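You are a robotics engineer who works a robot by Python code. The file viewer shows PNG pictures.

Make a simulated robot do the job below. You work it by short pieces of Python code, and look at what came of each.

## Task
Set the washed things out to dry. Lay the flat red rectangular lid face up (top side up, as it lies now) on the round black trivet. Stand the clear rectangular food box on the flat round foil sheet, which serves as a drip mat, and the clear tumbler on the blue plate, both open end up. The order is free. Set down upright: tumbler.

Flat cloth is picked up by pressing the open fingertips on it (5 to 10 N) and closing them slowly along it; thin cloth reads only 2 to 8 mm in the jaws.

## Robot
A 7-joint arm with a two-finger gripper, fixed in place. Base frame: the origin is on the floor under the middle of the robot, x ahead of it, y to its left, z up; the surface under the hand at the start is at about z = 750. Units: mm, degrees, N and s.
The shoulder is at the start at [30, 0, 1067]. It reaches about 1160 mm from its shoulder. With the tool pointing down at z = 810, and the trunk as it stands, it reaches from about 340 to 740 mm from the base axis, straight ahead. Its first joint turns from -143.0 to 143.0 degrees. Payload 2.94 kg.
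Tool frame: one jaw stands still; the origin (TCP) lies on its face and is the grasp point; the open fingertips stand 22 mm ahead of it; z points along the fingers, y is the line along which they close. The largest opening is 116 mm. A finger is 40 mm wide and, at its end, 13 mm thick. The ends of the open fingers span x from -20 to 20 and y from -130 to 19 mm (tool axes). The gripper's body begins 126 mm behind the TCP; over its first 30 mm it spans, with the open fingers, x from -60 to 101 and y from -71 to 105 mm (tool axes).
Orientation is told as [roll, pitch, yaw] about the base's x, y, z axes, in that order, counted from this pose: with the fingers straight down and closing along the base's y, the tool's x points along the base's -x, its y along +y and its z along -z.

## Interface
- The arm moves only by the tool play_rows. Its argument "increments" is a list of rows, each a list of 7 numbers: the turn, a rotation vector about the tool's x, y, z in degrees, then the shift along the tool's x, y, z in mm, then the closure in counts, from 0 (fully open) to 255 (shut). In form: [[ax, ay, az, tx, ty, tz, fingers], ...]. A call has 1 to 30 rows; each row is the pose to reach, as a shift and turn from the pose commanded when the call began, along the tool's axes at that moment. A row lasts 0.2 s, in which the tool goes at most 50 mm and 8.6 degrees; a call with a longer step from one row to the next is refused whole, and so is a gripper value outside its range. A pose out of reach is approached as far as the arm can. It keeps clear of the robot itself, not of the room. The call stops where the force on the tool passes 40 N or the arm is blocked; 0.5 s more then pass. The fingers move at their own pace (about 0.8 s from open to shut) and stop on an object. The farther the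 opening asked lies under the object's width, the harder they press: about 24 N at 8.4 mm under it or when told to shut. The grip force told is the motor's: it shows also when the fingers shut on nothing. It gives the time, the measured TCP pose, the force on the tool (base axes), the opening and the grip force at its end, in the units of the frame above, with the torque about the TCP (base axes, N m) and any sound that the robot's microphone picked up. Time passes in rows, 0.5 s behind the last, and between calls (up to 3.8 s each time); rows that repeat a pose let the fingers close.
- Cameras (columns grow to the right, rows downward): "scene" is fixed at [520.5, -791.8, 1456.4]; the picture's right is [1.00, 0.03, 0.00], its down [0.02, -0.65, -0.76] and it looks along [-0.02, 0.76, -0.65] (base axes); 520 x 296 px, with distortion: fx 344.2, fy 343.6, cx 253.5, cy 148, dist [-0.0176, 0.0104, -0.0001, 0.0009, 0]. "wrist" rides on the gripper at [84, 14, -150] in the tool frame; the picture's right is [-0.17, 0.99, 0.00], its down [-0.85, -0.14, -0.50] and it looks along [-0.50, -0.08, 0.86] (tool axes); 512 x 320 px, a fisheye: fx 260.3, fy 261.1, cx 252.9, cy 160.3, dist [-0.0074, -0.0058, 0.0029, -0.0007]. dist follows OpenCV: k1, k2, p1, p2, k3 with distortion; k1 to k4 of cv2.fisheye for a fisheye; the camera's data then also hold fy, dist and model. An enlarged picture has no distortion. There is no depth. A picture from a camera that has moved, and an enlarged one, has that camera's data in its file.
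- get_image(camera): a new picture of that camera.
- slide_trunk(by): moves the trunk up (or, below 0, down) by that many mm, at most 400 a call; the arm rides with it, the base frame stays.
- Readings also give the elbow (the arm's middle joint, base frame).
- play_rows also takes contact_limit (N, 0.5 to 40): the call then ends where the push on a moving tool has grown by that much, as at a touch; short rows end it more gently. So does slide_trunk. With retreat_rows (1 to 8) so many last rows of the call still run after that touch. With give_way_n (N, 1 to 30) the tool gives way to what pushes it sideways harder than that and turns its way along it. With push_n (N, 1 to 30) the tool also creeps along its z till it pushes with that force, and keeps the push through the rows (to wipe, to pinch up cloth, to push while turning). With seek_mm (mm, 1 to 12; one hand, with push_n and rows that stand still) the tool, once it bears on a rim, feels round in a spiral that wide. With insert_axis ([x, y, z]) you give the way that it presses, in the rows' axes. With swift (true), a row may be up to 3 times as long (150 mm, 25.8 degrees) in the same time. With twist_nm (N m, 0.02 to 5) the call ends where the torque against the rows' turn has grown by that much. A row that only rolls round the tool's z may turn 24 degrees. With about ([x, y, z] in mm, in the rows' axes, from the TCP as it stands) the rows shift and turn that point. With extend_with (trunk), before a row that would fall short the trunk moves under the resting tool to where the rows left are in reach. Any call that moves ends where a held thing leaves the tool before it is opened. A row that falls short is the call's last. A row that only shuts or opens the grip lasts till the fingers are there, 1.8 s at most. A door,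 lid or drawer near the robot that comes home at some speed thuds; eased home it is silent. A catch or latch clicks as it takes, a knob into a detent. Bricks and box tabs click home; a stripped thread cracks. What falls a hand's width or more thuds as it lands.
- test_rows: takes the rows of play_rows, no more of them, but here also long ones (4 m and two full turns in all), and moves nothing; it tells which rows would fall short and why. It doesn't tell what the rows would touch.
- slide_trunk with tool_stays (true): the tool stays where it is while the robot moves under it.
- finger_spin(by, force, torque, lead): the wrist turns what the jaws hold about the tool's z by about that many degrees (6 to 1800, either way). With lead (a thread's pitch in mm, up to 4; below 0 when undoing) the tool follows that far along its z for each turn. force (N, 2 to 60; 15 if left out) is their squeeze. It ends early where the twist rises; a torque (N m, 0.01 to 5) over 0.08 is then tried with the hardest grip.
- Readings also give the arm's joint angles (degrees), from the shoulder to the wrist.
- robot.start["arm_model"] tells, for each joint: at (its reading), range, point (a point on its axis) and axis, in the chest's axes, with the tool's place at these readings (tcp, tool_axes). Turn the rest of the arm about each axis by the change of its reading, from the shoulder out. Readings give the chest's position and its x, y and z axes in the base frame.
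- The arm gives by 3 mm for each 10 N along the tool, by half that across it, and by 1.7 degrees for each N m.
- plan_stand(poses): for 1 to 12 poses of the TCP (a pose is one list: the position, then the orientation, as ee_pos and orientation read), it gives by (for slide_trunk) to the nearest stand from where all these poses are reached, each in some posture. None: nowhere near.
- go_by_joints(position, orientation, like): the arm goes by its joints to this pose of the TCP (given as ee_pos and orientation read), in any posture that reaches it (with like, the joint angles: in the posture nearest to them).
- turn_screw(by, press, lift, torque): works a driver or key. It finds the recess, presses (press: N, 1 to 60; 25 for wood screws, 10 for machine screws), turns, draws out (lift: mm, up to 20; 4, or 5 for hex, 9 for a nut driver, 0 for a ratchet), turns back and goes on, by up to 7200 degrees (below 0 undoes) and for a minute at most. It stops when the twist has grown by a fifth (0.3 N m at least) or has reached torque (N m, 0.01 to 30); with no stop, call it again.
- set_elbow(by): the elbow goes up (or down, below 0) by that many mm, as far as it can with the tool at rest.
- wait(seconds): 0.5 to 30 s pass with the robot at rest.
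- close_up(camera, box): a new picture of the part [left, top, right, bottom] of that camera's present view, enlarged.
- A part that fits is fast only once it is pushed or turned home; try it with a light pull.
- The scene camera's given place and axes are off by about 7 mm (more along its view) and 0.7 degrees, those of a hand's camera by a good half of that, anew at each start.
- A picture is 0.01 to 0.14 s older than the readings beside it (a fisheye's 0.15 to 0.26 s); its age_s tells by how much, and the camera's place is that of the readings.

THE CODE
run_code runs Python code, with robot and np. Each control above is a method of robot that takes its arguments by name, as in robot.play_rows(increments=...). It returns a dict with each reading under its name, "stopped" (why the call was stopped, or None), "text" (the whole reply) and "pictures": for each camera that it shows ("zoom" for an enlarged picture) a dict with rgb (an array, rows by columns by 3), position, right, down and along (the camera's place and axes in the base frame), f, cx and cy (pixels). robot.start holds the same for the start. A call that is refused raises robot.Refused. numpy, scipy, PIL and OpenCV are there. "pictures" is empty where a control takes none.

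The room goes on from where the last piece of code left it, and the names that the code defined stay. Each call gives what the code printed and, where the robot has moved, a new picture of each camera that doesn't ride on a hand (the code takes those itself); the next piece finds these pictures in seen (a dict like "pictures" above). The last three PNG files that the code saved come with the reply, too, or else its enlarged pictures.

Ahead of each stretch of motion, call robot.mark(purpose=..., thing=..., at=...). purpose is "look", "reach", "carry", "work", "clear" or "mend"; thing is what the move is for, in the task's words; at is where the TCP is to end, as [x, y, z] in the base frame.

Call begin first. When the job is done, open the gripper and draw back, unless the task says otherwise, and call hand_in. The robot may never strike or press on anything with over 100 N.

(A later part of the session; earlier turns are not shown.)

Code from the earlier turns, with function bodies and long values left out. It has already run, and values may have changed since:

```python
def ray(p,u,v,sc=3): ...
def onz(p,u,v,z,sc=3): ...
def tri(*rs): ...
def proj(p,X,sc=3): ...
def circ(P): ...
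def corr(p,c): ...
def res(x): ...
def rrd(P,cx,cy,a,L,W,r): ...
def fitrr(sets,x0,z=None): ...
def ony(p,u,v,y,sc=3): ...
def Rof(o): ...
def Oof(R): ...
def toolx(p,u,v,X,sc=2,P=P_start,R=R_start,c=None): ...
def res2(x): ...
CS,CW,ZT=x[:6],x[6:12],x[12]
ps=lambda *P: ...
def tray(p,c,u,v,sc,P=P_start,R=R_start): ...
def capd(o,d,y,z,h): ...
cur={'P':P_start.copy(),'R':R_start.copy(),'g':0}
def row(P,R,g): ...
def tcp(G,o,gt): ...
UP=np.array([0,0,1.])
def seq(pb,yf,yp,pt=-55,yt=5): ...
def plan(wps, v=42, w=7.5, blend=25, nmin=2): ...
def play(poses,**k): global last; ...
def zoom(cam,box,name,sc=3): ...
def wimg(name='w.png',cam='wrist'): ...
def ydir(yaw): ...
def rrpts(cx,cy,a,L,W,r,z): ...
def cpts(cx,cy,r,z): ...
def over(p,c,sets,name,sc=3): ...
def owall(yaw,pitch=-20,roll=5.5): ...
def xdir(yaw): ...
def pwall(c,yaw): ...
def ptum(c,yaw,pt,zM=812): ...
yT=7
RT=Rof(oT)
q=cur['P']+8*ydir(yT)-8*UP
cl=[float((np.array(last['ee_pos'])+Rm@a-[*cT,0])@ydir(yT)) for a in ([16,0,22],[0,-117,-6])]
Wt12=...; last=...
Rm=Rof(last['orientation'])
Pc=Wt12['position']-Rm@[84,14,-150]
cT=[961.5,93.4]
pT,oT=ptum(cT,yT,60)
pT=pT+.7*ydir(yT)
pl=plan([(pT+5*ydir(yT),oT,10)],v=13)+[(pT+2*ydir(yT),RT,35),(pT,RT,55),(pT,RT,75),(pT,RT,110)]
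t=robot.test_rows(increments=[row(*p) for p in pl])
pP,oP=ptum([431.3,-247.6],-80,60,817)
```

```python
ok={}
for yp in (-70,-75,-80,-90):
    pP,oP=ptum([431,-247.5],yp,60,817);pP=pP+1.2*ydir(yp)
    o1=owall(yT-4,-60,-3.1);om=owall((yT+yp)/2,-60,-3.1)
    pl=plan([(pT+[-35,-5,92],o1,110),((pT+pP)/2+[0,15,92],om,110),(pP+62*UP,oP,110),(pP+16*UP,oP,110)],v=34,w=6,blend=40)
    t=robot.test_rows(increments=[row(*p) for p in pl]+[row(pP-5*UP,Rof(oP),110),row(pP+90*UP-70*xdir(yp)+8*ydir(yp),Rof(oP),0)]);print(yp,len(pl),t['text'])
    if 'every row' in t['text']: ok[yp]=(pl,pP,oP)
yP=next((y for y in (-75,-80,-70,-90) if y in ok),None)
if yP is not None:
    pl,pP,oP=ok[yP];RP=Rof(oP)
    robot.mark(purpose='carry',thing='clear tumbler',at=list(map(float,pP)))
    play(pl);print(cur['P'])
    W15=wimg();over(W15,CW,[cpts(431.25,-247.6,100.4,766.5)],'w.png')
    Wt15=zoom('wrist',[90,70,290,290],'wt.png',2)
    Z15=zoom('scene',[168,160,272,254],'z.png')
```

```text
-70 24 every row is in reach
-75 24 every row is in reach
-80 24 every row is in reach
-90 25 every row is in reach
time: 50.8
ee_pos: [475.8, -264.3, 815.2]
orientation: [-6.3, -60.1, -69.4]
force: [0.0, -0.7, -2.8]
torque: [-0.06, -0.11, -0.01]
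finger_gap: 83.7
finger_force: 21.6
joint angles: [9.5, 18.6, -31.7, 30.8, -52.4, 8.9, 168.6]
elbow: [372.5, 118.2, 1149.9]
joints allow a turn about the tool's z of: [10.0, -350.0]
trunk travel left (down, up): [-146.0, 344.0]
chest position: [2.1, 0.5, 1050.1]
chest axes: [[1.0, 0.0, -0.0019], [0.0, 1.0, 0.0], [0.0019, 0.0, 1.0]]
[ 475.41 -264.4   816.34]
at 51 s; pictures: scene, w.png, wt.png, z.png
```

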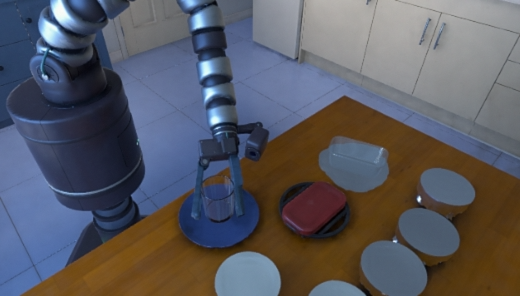

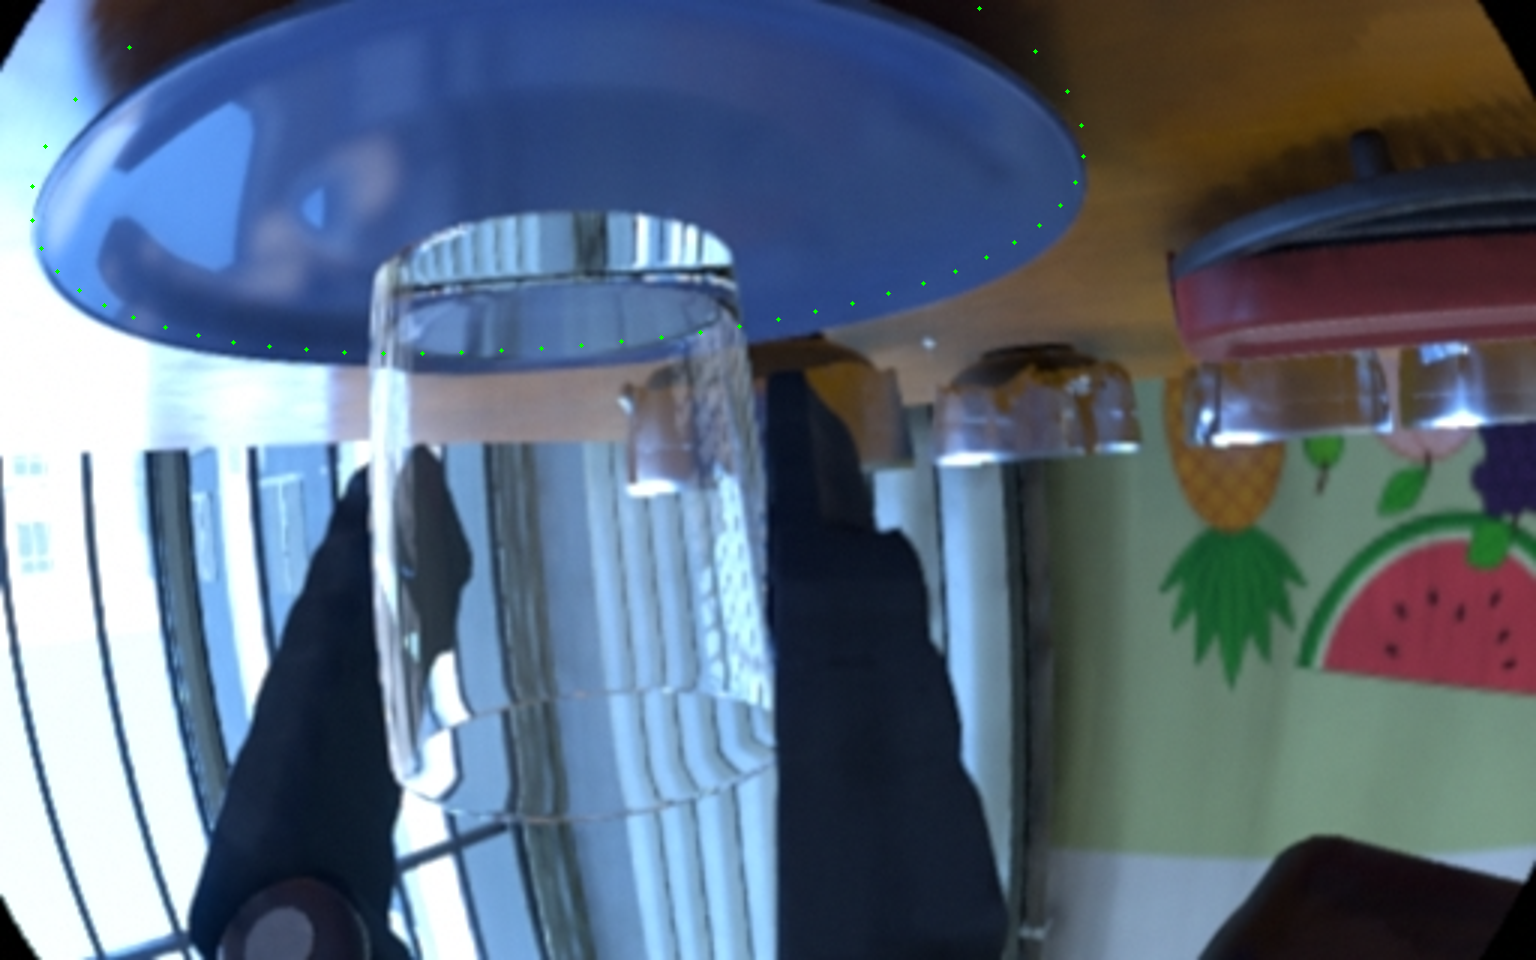

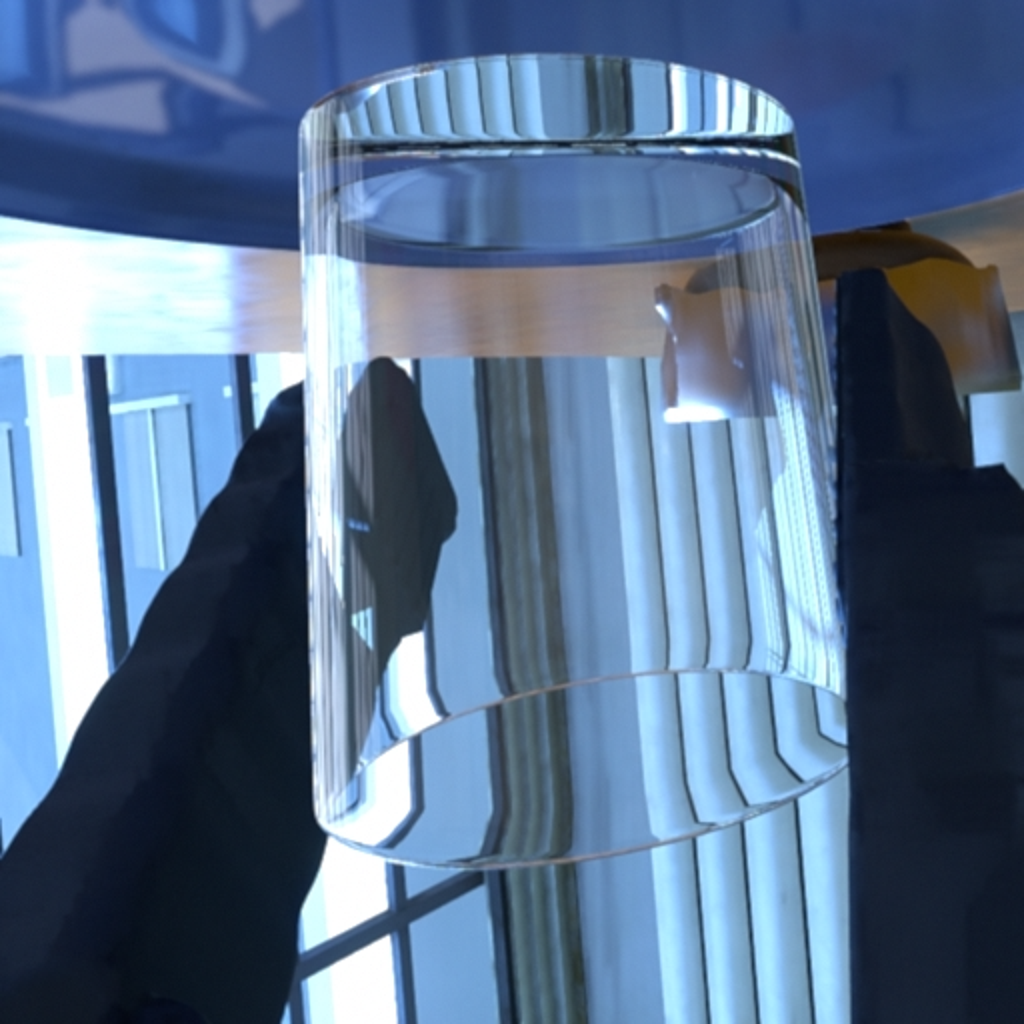

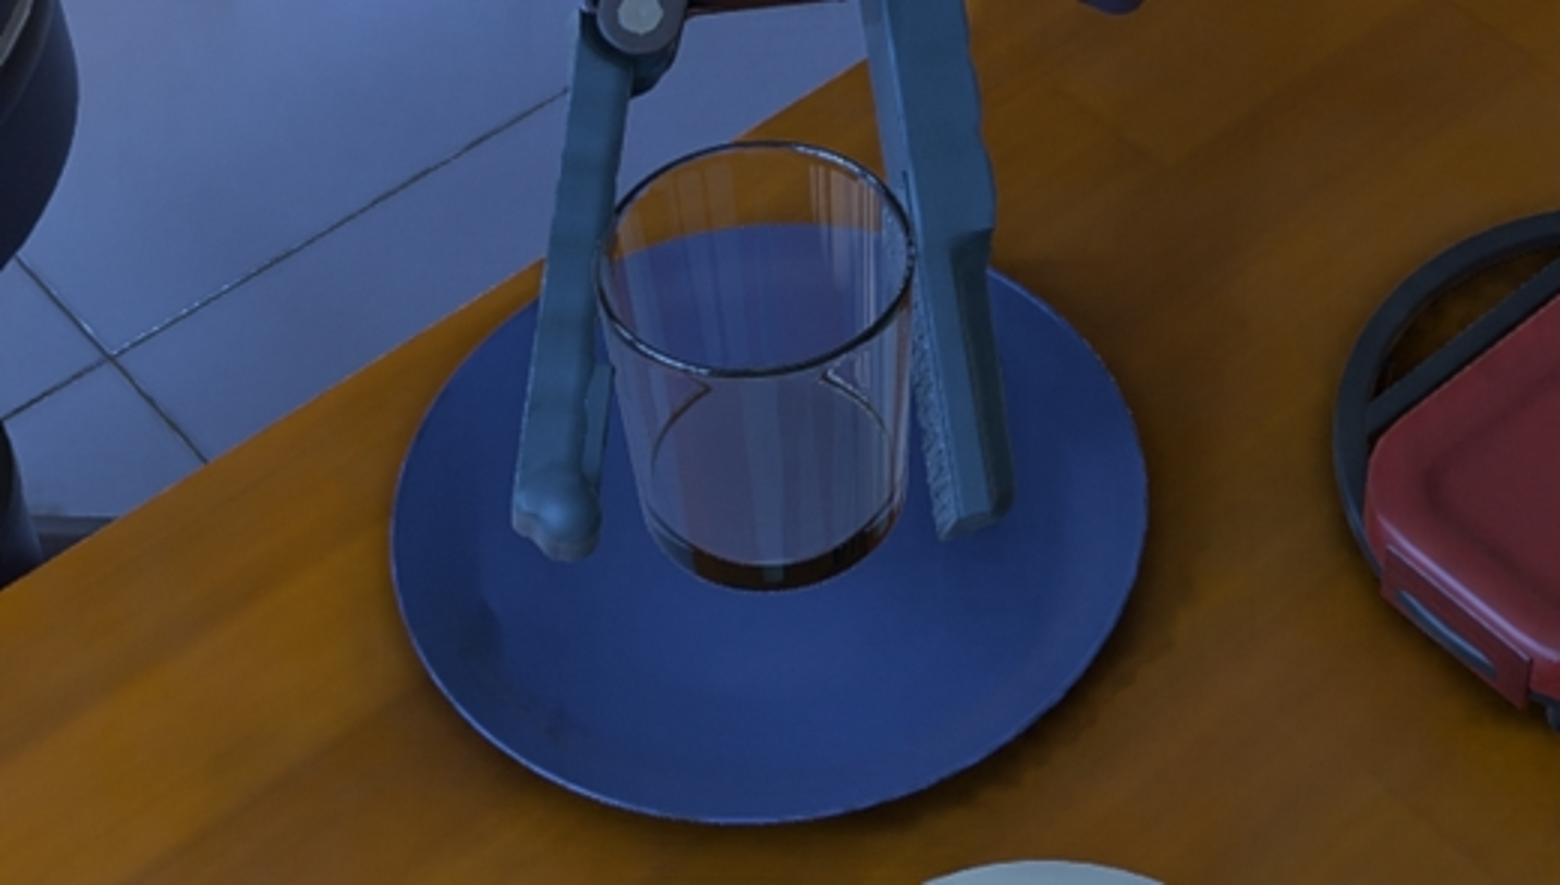

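```python
pr=[(33,230),(70,140),(160,62),(300,3),(900,6),(1020,72),(1085,170),(1040,245),(900,310),(750,345),(520,371),(330,366),(160,343),(60,290)]
for z in (766,770,772,774,776): print(z,circ([onz(corr(W15,CW),*q,z) for q in pr]))
Rm=Rof(last['orientation']);gt=RT.T@(np.array([*cT,750])-[985,134.4,794.5]);print(np.array(last['ee_pos'])+Rm@gt)
rr=[(597,270),(620,205),(690,155),(770,142),(850,162),(900,205),(916,255),(890,315),(820,362),(740,377),(660,358),(612,318)]
for z in (855,860,865): print(z,circ([onz(corr(Z15,CS),*q,z) for q in rr]))
```

```text
766 (array([ 431.49, -271.53,  115.22]), np.float64(8.2))
770 (array([ 432.32, -257.04,  105.72]), np.float64(7.5))
772 (array([ 432.74, -249.8 ,  100.97]), np.float64(7.2))
774 (array([ 433.15, -242.55,   96.22]), np.float64(6.8))
776 (array([ 433.57, -235.3 ,   91.48]), np.float64(6.5))
[ 431.91 -247.04  770.6 ]
855 (array([ 431.63, -241.39,   39.72]), np.float64(0.5))
860 (array([ 432.41, -245.96,   39.39]), np.float64(0.5))
865 (array([ 433.18, -250.53,   39.06]), np.float64(0.5))
at 51 s; pictures: none, as the robot has not moved
```

```python
play(plan([(pP-4*UP,oP,110)],v=2.5),contact_limit=3.5)
Z15=zoom('scene',[168,160,272,254],'z.png');Wt15=zoom('wrist',[90,40,290,290],'wt.png',2)
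```

```text
time: 53.0
ee_pos: [475.6, -266.0, 801.7]
orientation: [-5.9, -59.9, -69.9]
force: [0.5, 0.1, -2.5]
torque: [-0.05, -0.13, 0.01]
finger_gap: 83.7
finger_force: 22.0
joint angles: [10.8, 19.1, -32.7, 30.4, -51.7, 8.9, 169.7]
elbow: [371.1, 116.1, 1137.0]
joints allow a turn about the tool's z of: [10.0, -350.0]
trunk travel left (down, up): [-144.0, 346.0]
chest position: [2.1, 0.5, 1050.1]
chest axes: [[1.0, 0.0, -0.0018], [0.0, 1.0, 0.0], [0.0018, 0.0, 1.0]]
stopped in row 8: the force on the tool changed by as much as was asked; the commanded pose now lies on the row's line, as far along as the tool got
(resynced)
at 53 s; pictures: scene, z.png, wt.png
```

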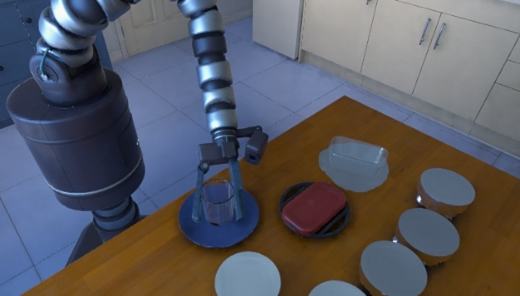

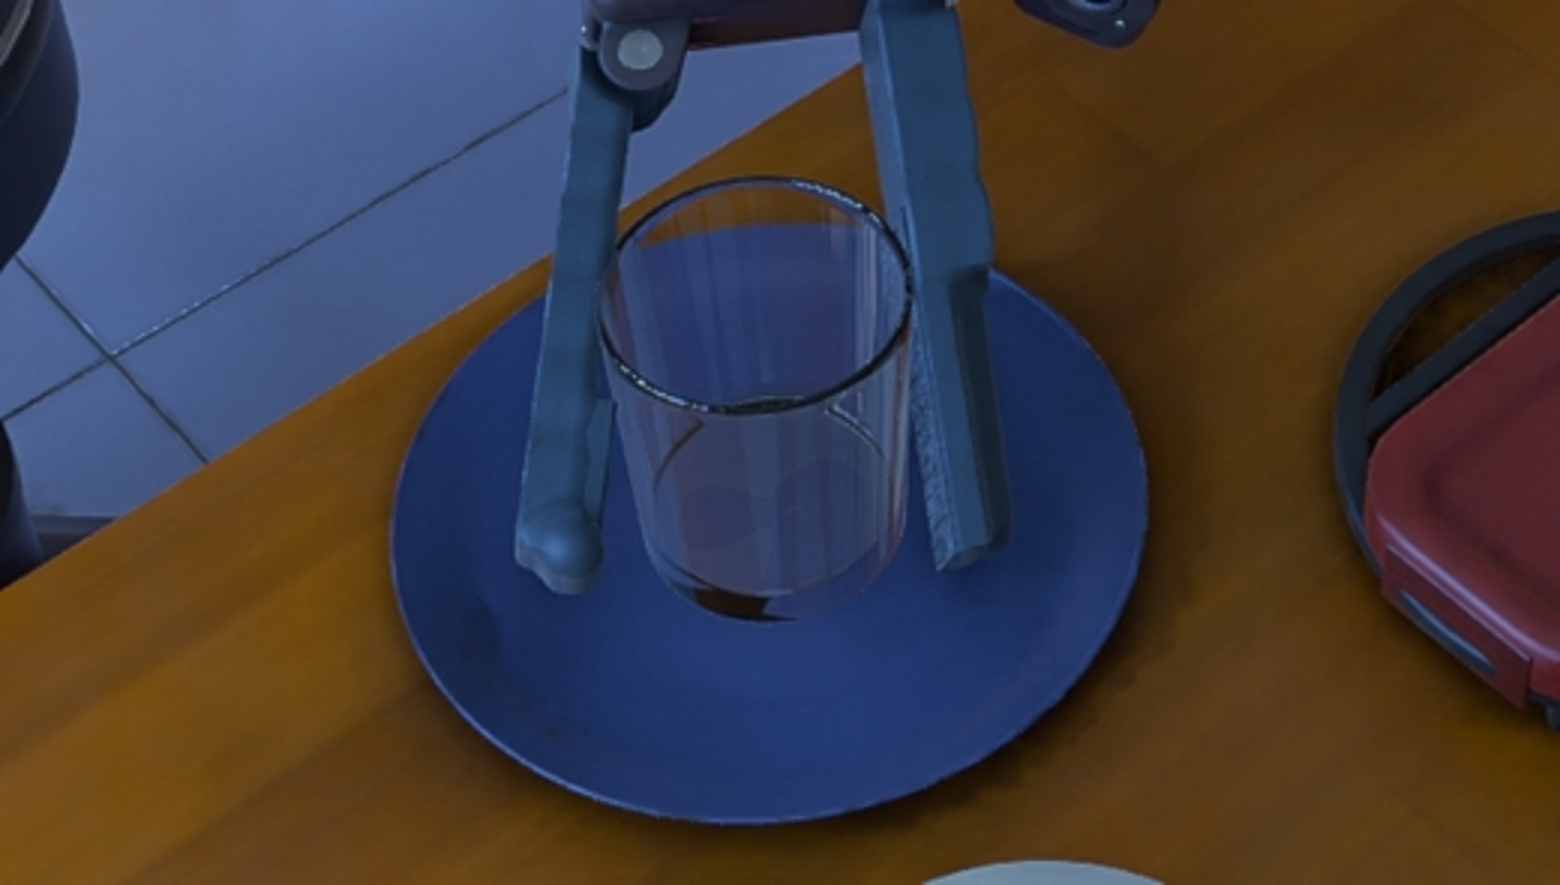

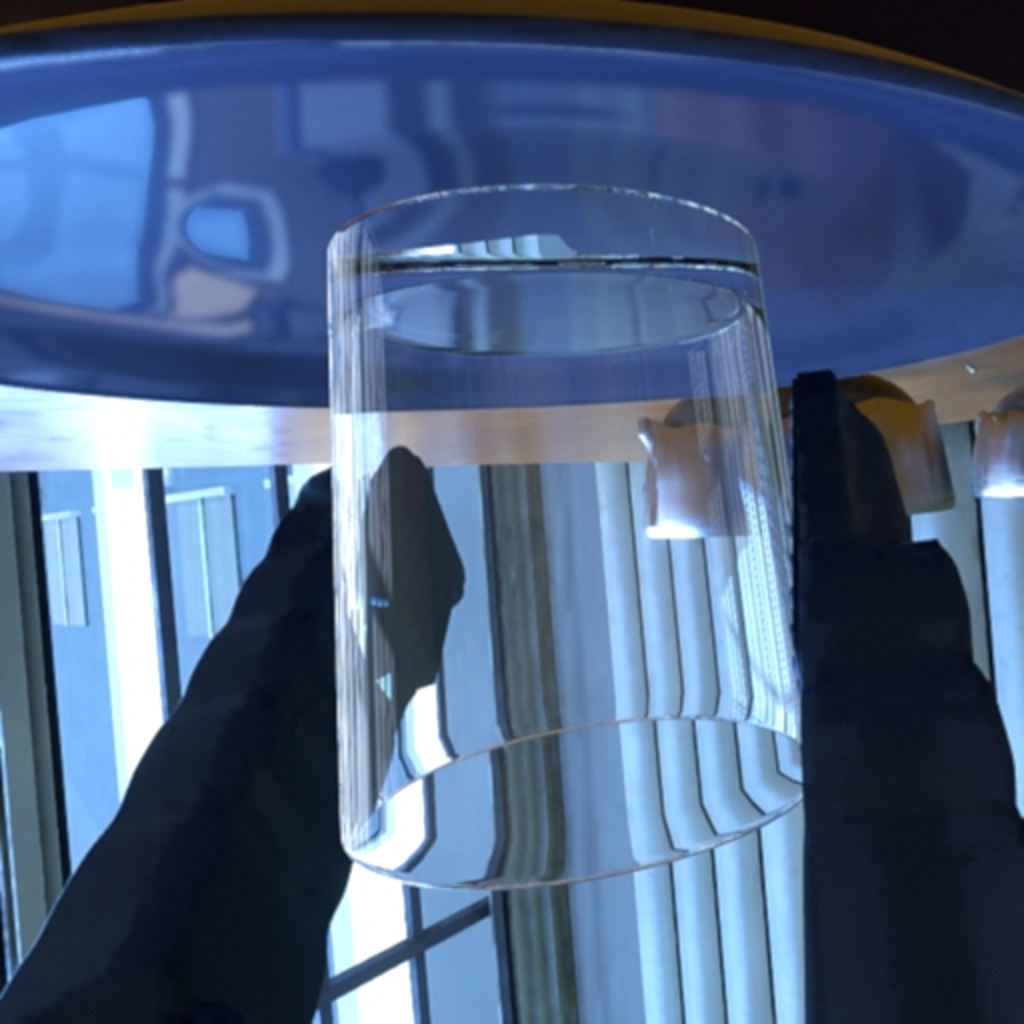

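```python
cur['R']=RP;p0=cur['P']-1.0*UP;p1=p0+8*ydir(yP)
first=[(p0,RP,95),(p0,RP,75),(p0,RP,55),(p0+3*ydir(yP),RP,20),(p1,RP,0)]
sv=dict(cur);cur.update(P=p1,g=0)
pe=p1-70*xdir(yP)+125*UP
rest=plan([(p1-45*xdir(yP)+45*UP,oP,0),(pe,oP,0)],v=30,blend=40);cur.update(sv)
t=robot.test_rows(increments=[row(*p) for p in first+rest]);print(t['text'])
if 'every row' in t['text']:
    robot.mark(purpose='clear',thing='clear tumbler',at=list(map(float,pe)))
    play(first+rest)
    Za=zoom('scene',[168,160,272,254],'za.png',2);Zb_=zoom('scene',[268,168,360,245],'zb.png',2);Zc=zoom('scene',[308,122,404,200],'zc.png',2)
```

```text
every row is in reach
time: 56.0
ee_pos: [464.7, -195.4, 924.7]
orientation: [-6.0, -59.8, -69.7]
force: [-0.1, 0.3, -0.7]
torque: [-0.01, 0.01, 0.05]
finger_gap: 115.8
finger_force: 0.0
joint angles: [-8.0, 12.5, -23.6, 33.1, -40.0, 10.3, 146.1]
elbow: [322.2, 174.0, 1260.0]
joints allow a turn about the tool's z of: [60.0, -330.0]
trunk travel left (down, up): [-144.0, 346.0]
chest position: [1.7, -0.0, 1048.4]
chest axes: [[1.0, 0.0001, -0.0015], [-0.0001, 1.0, -0.0004], [0.0015, 0.0004, 1.0]]
at 56 s; pictures: scene, za.png, zb.png, zc.png
```

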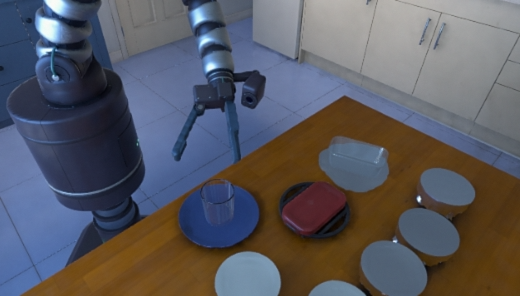

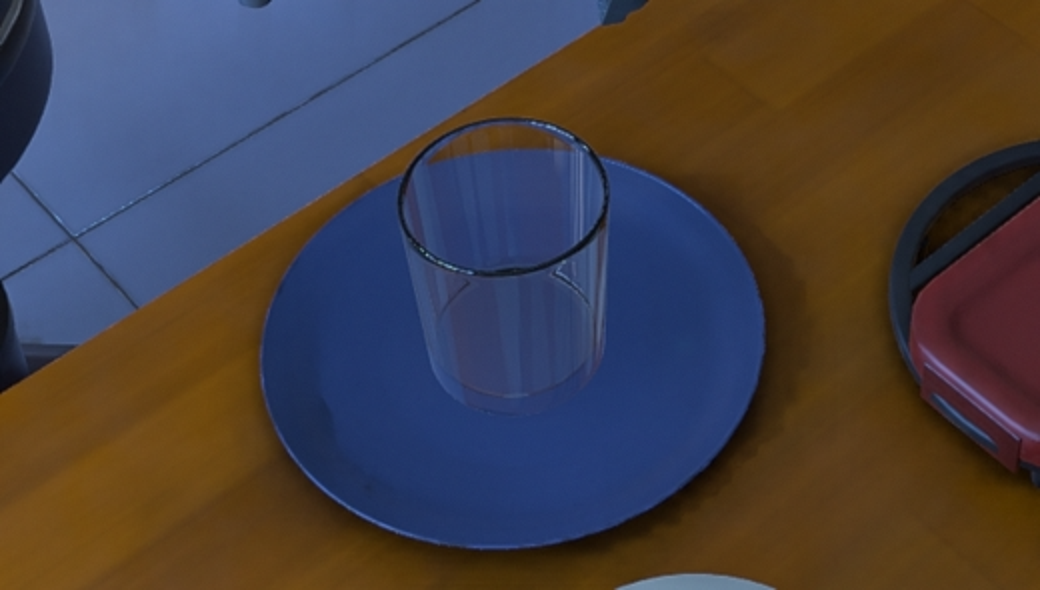

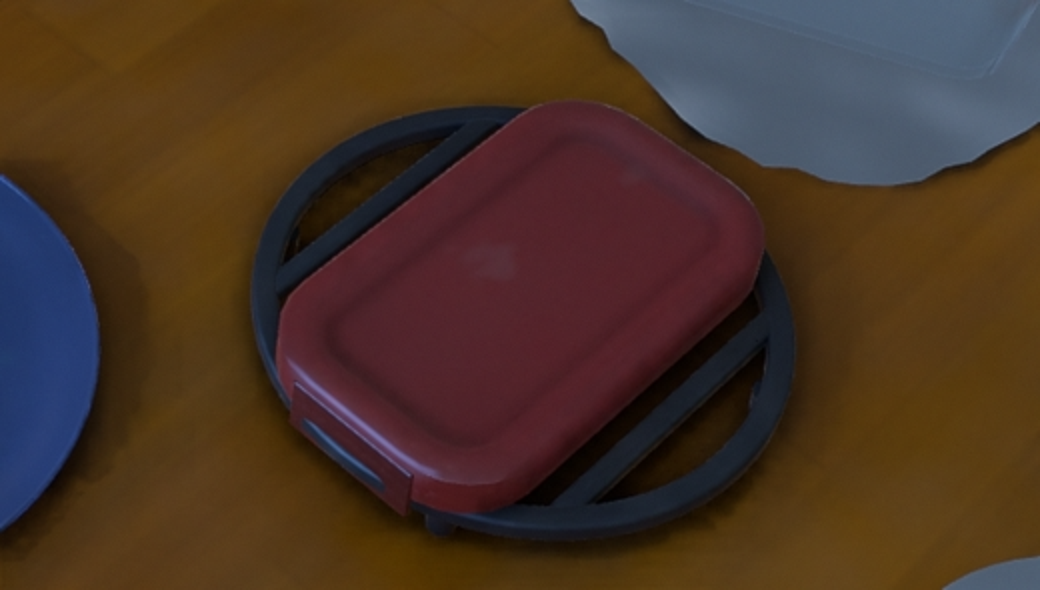

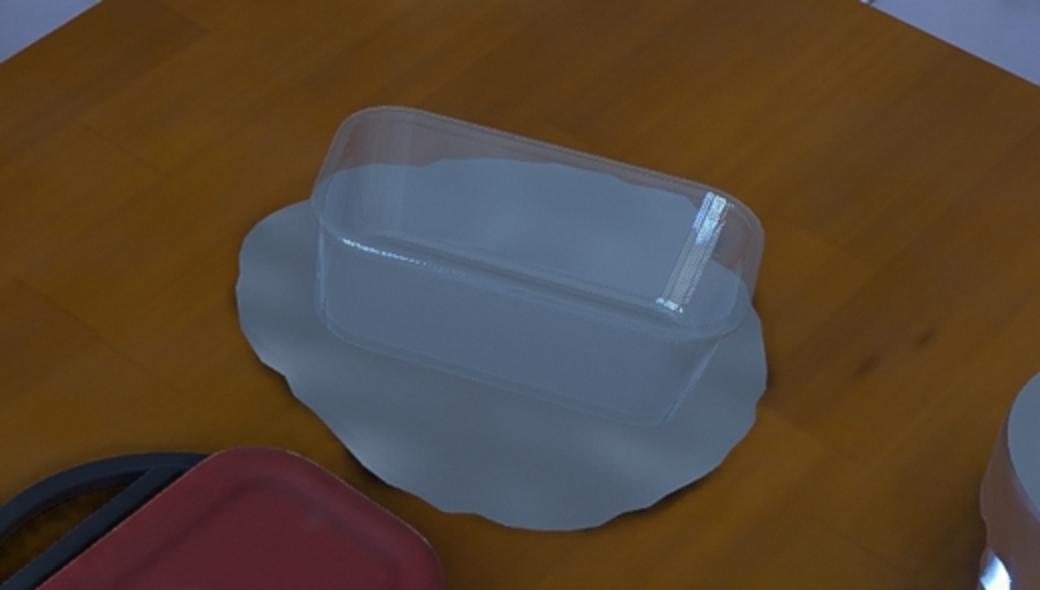

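Request:
hand_in()

```text
Handed in.
```

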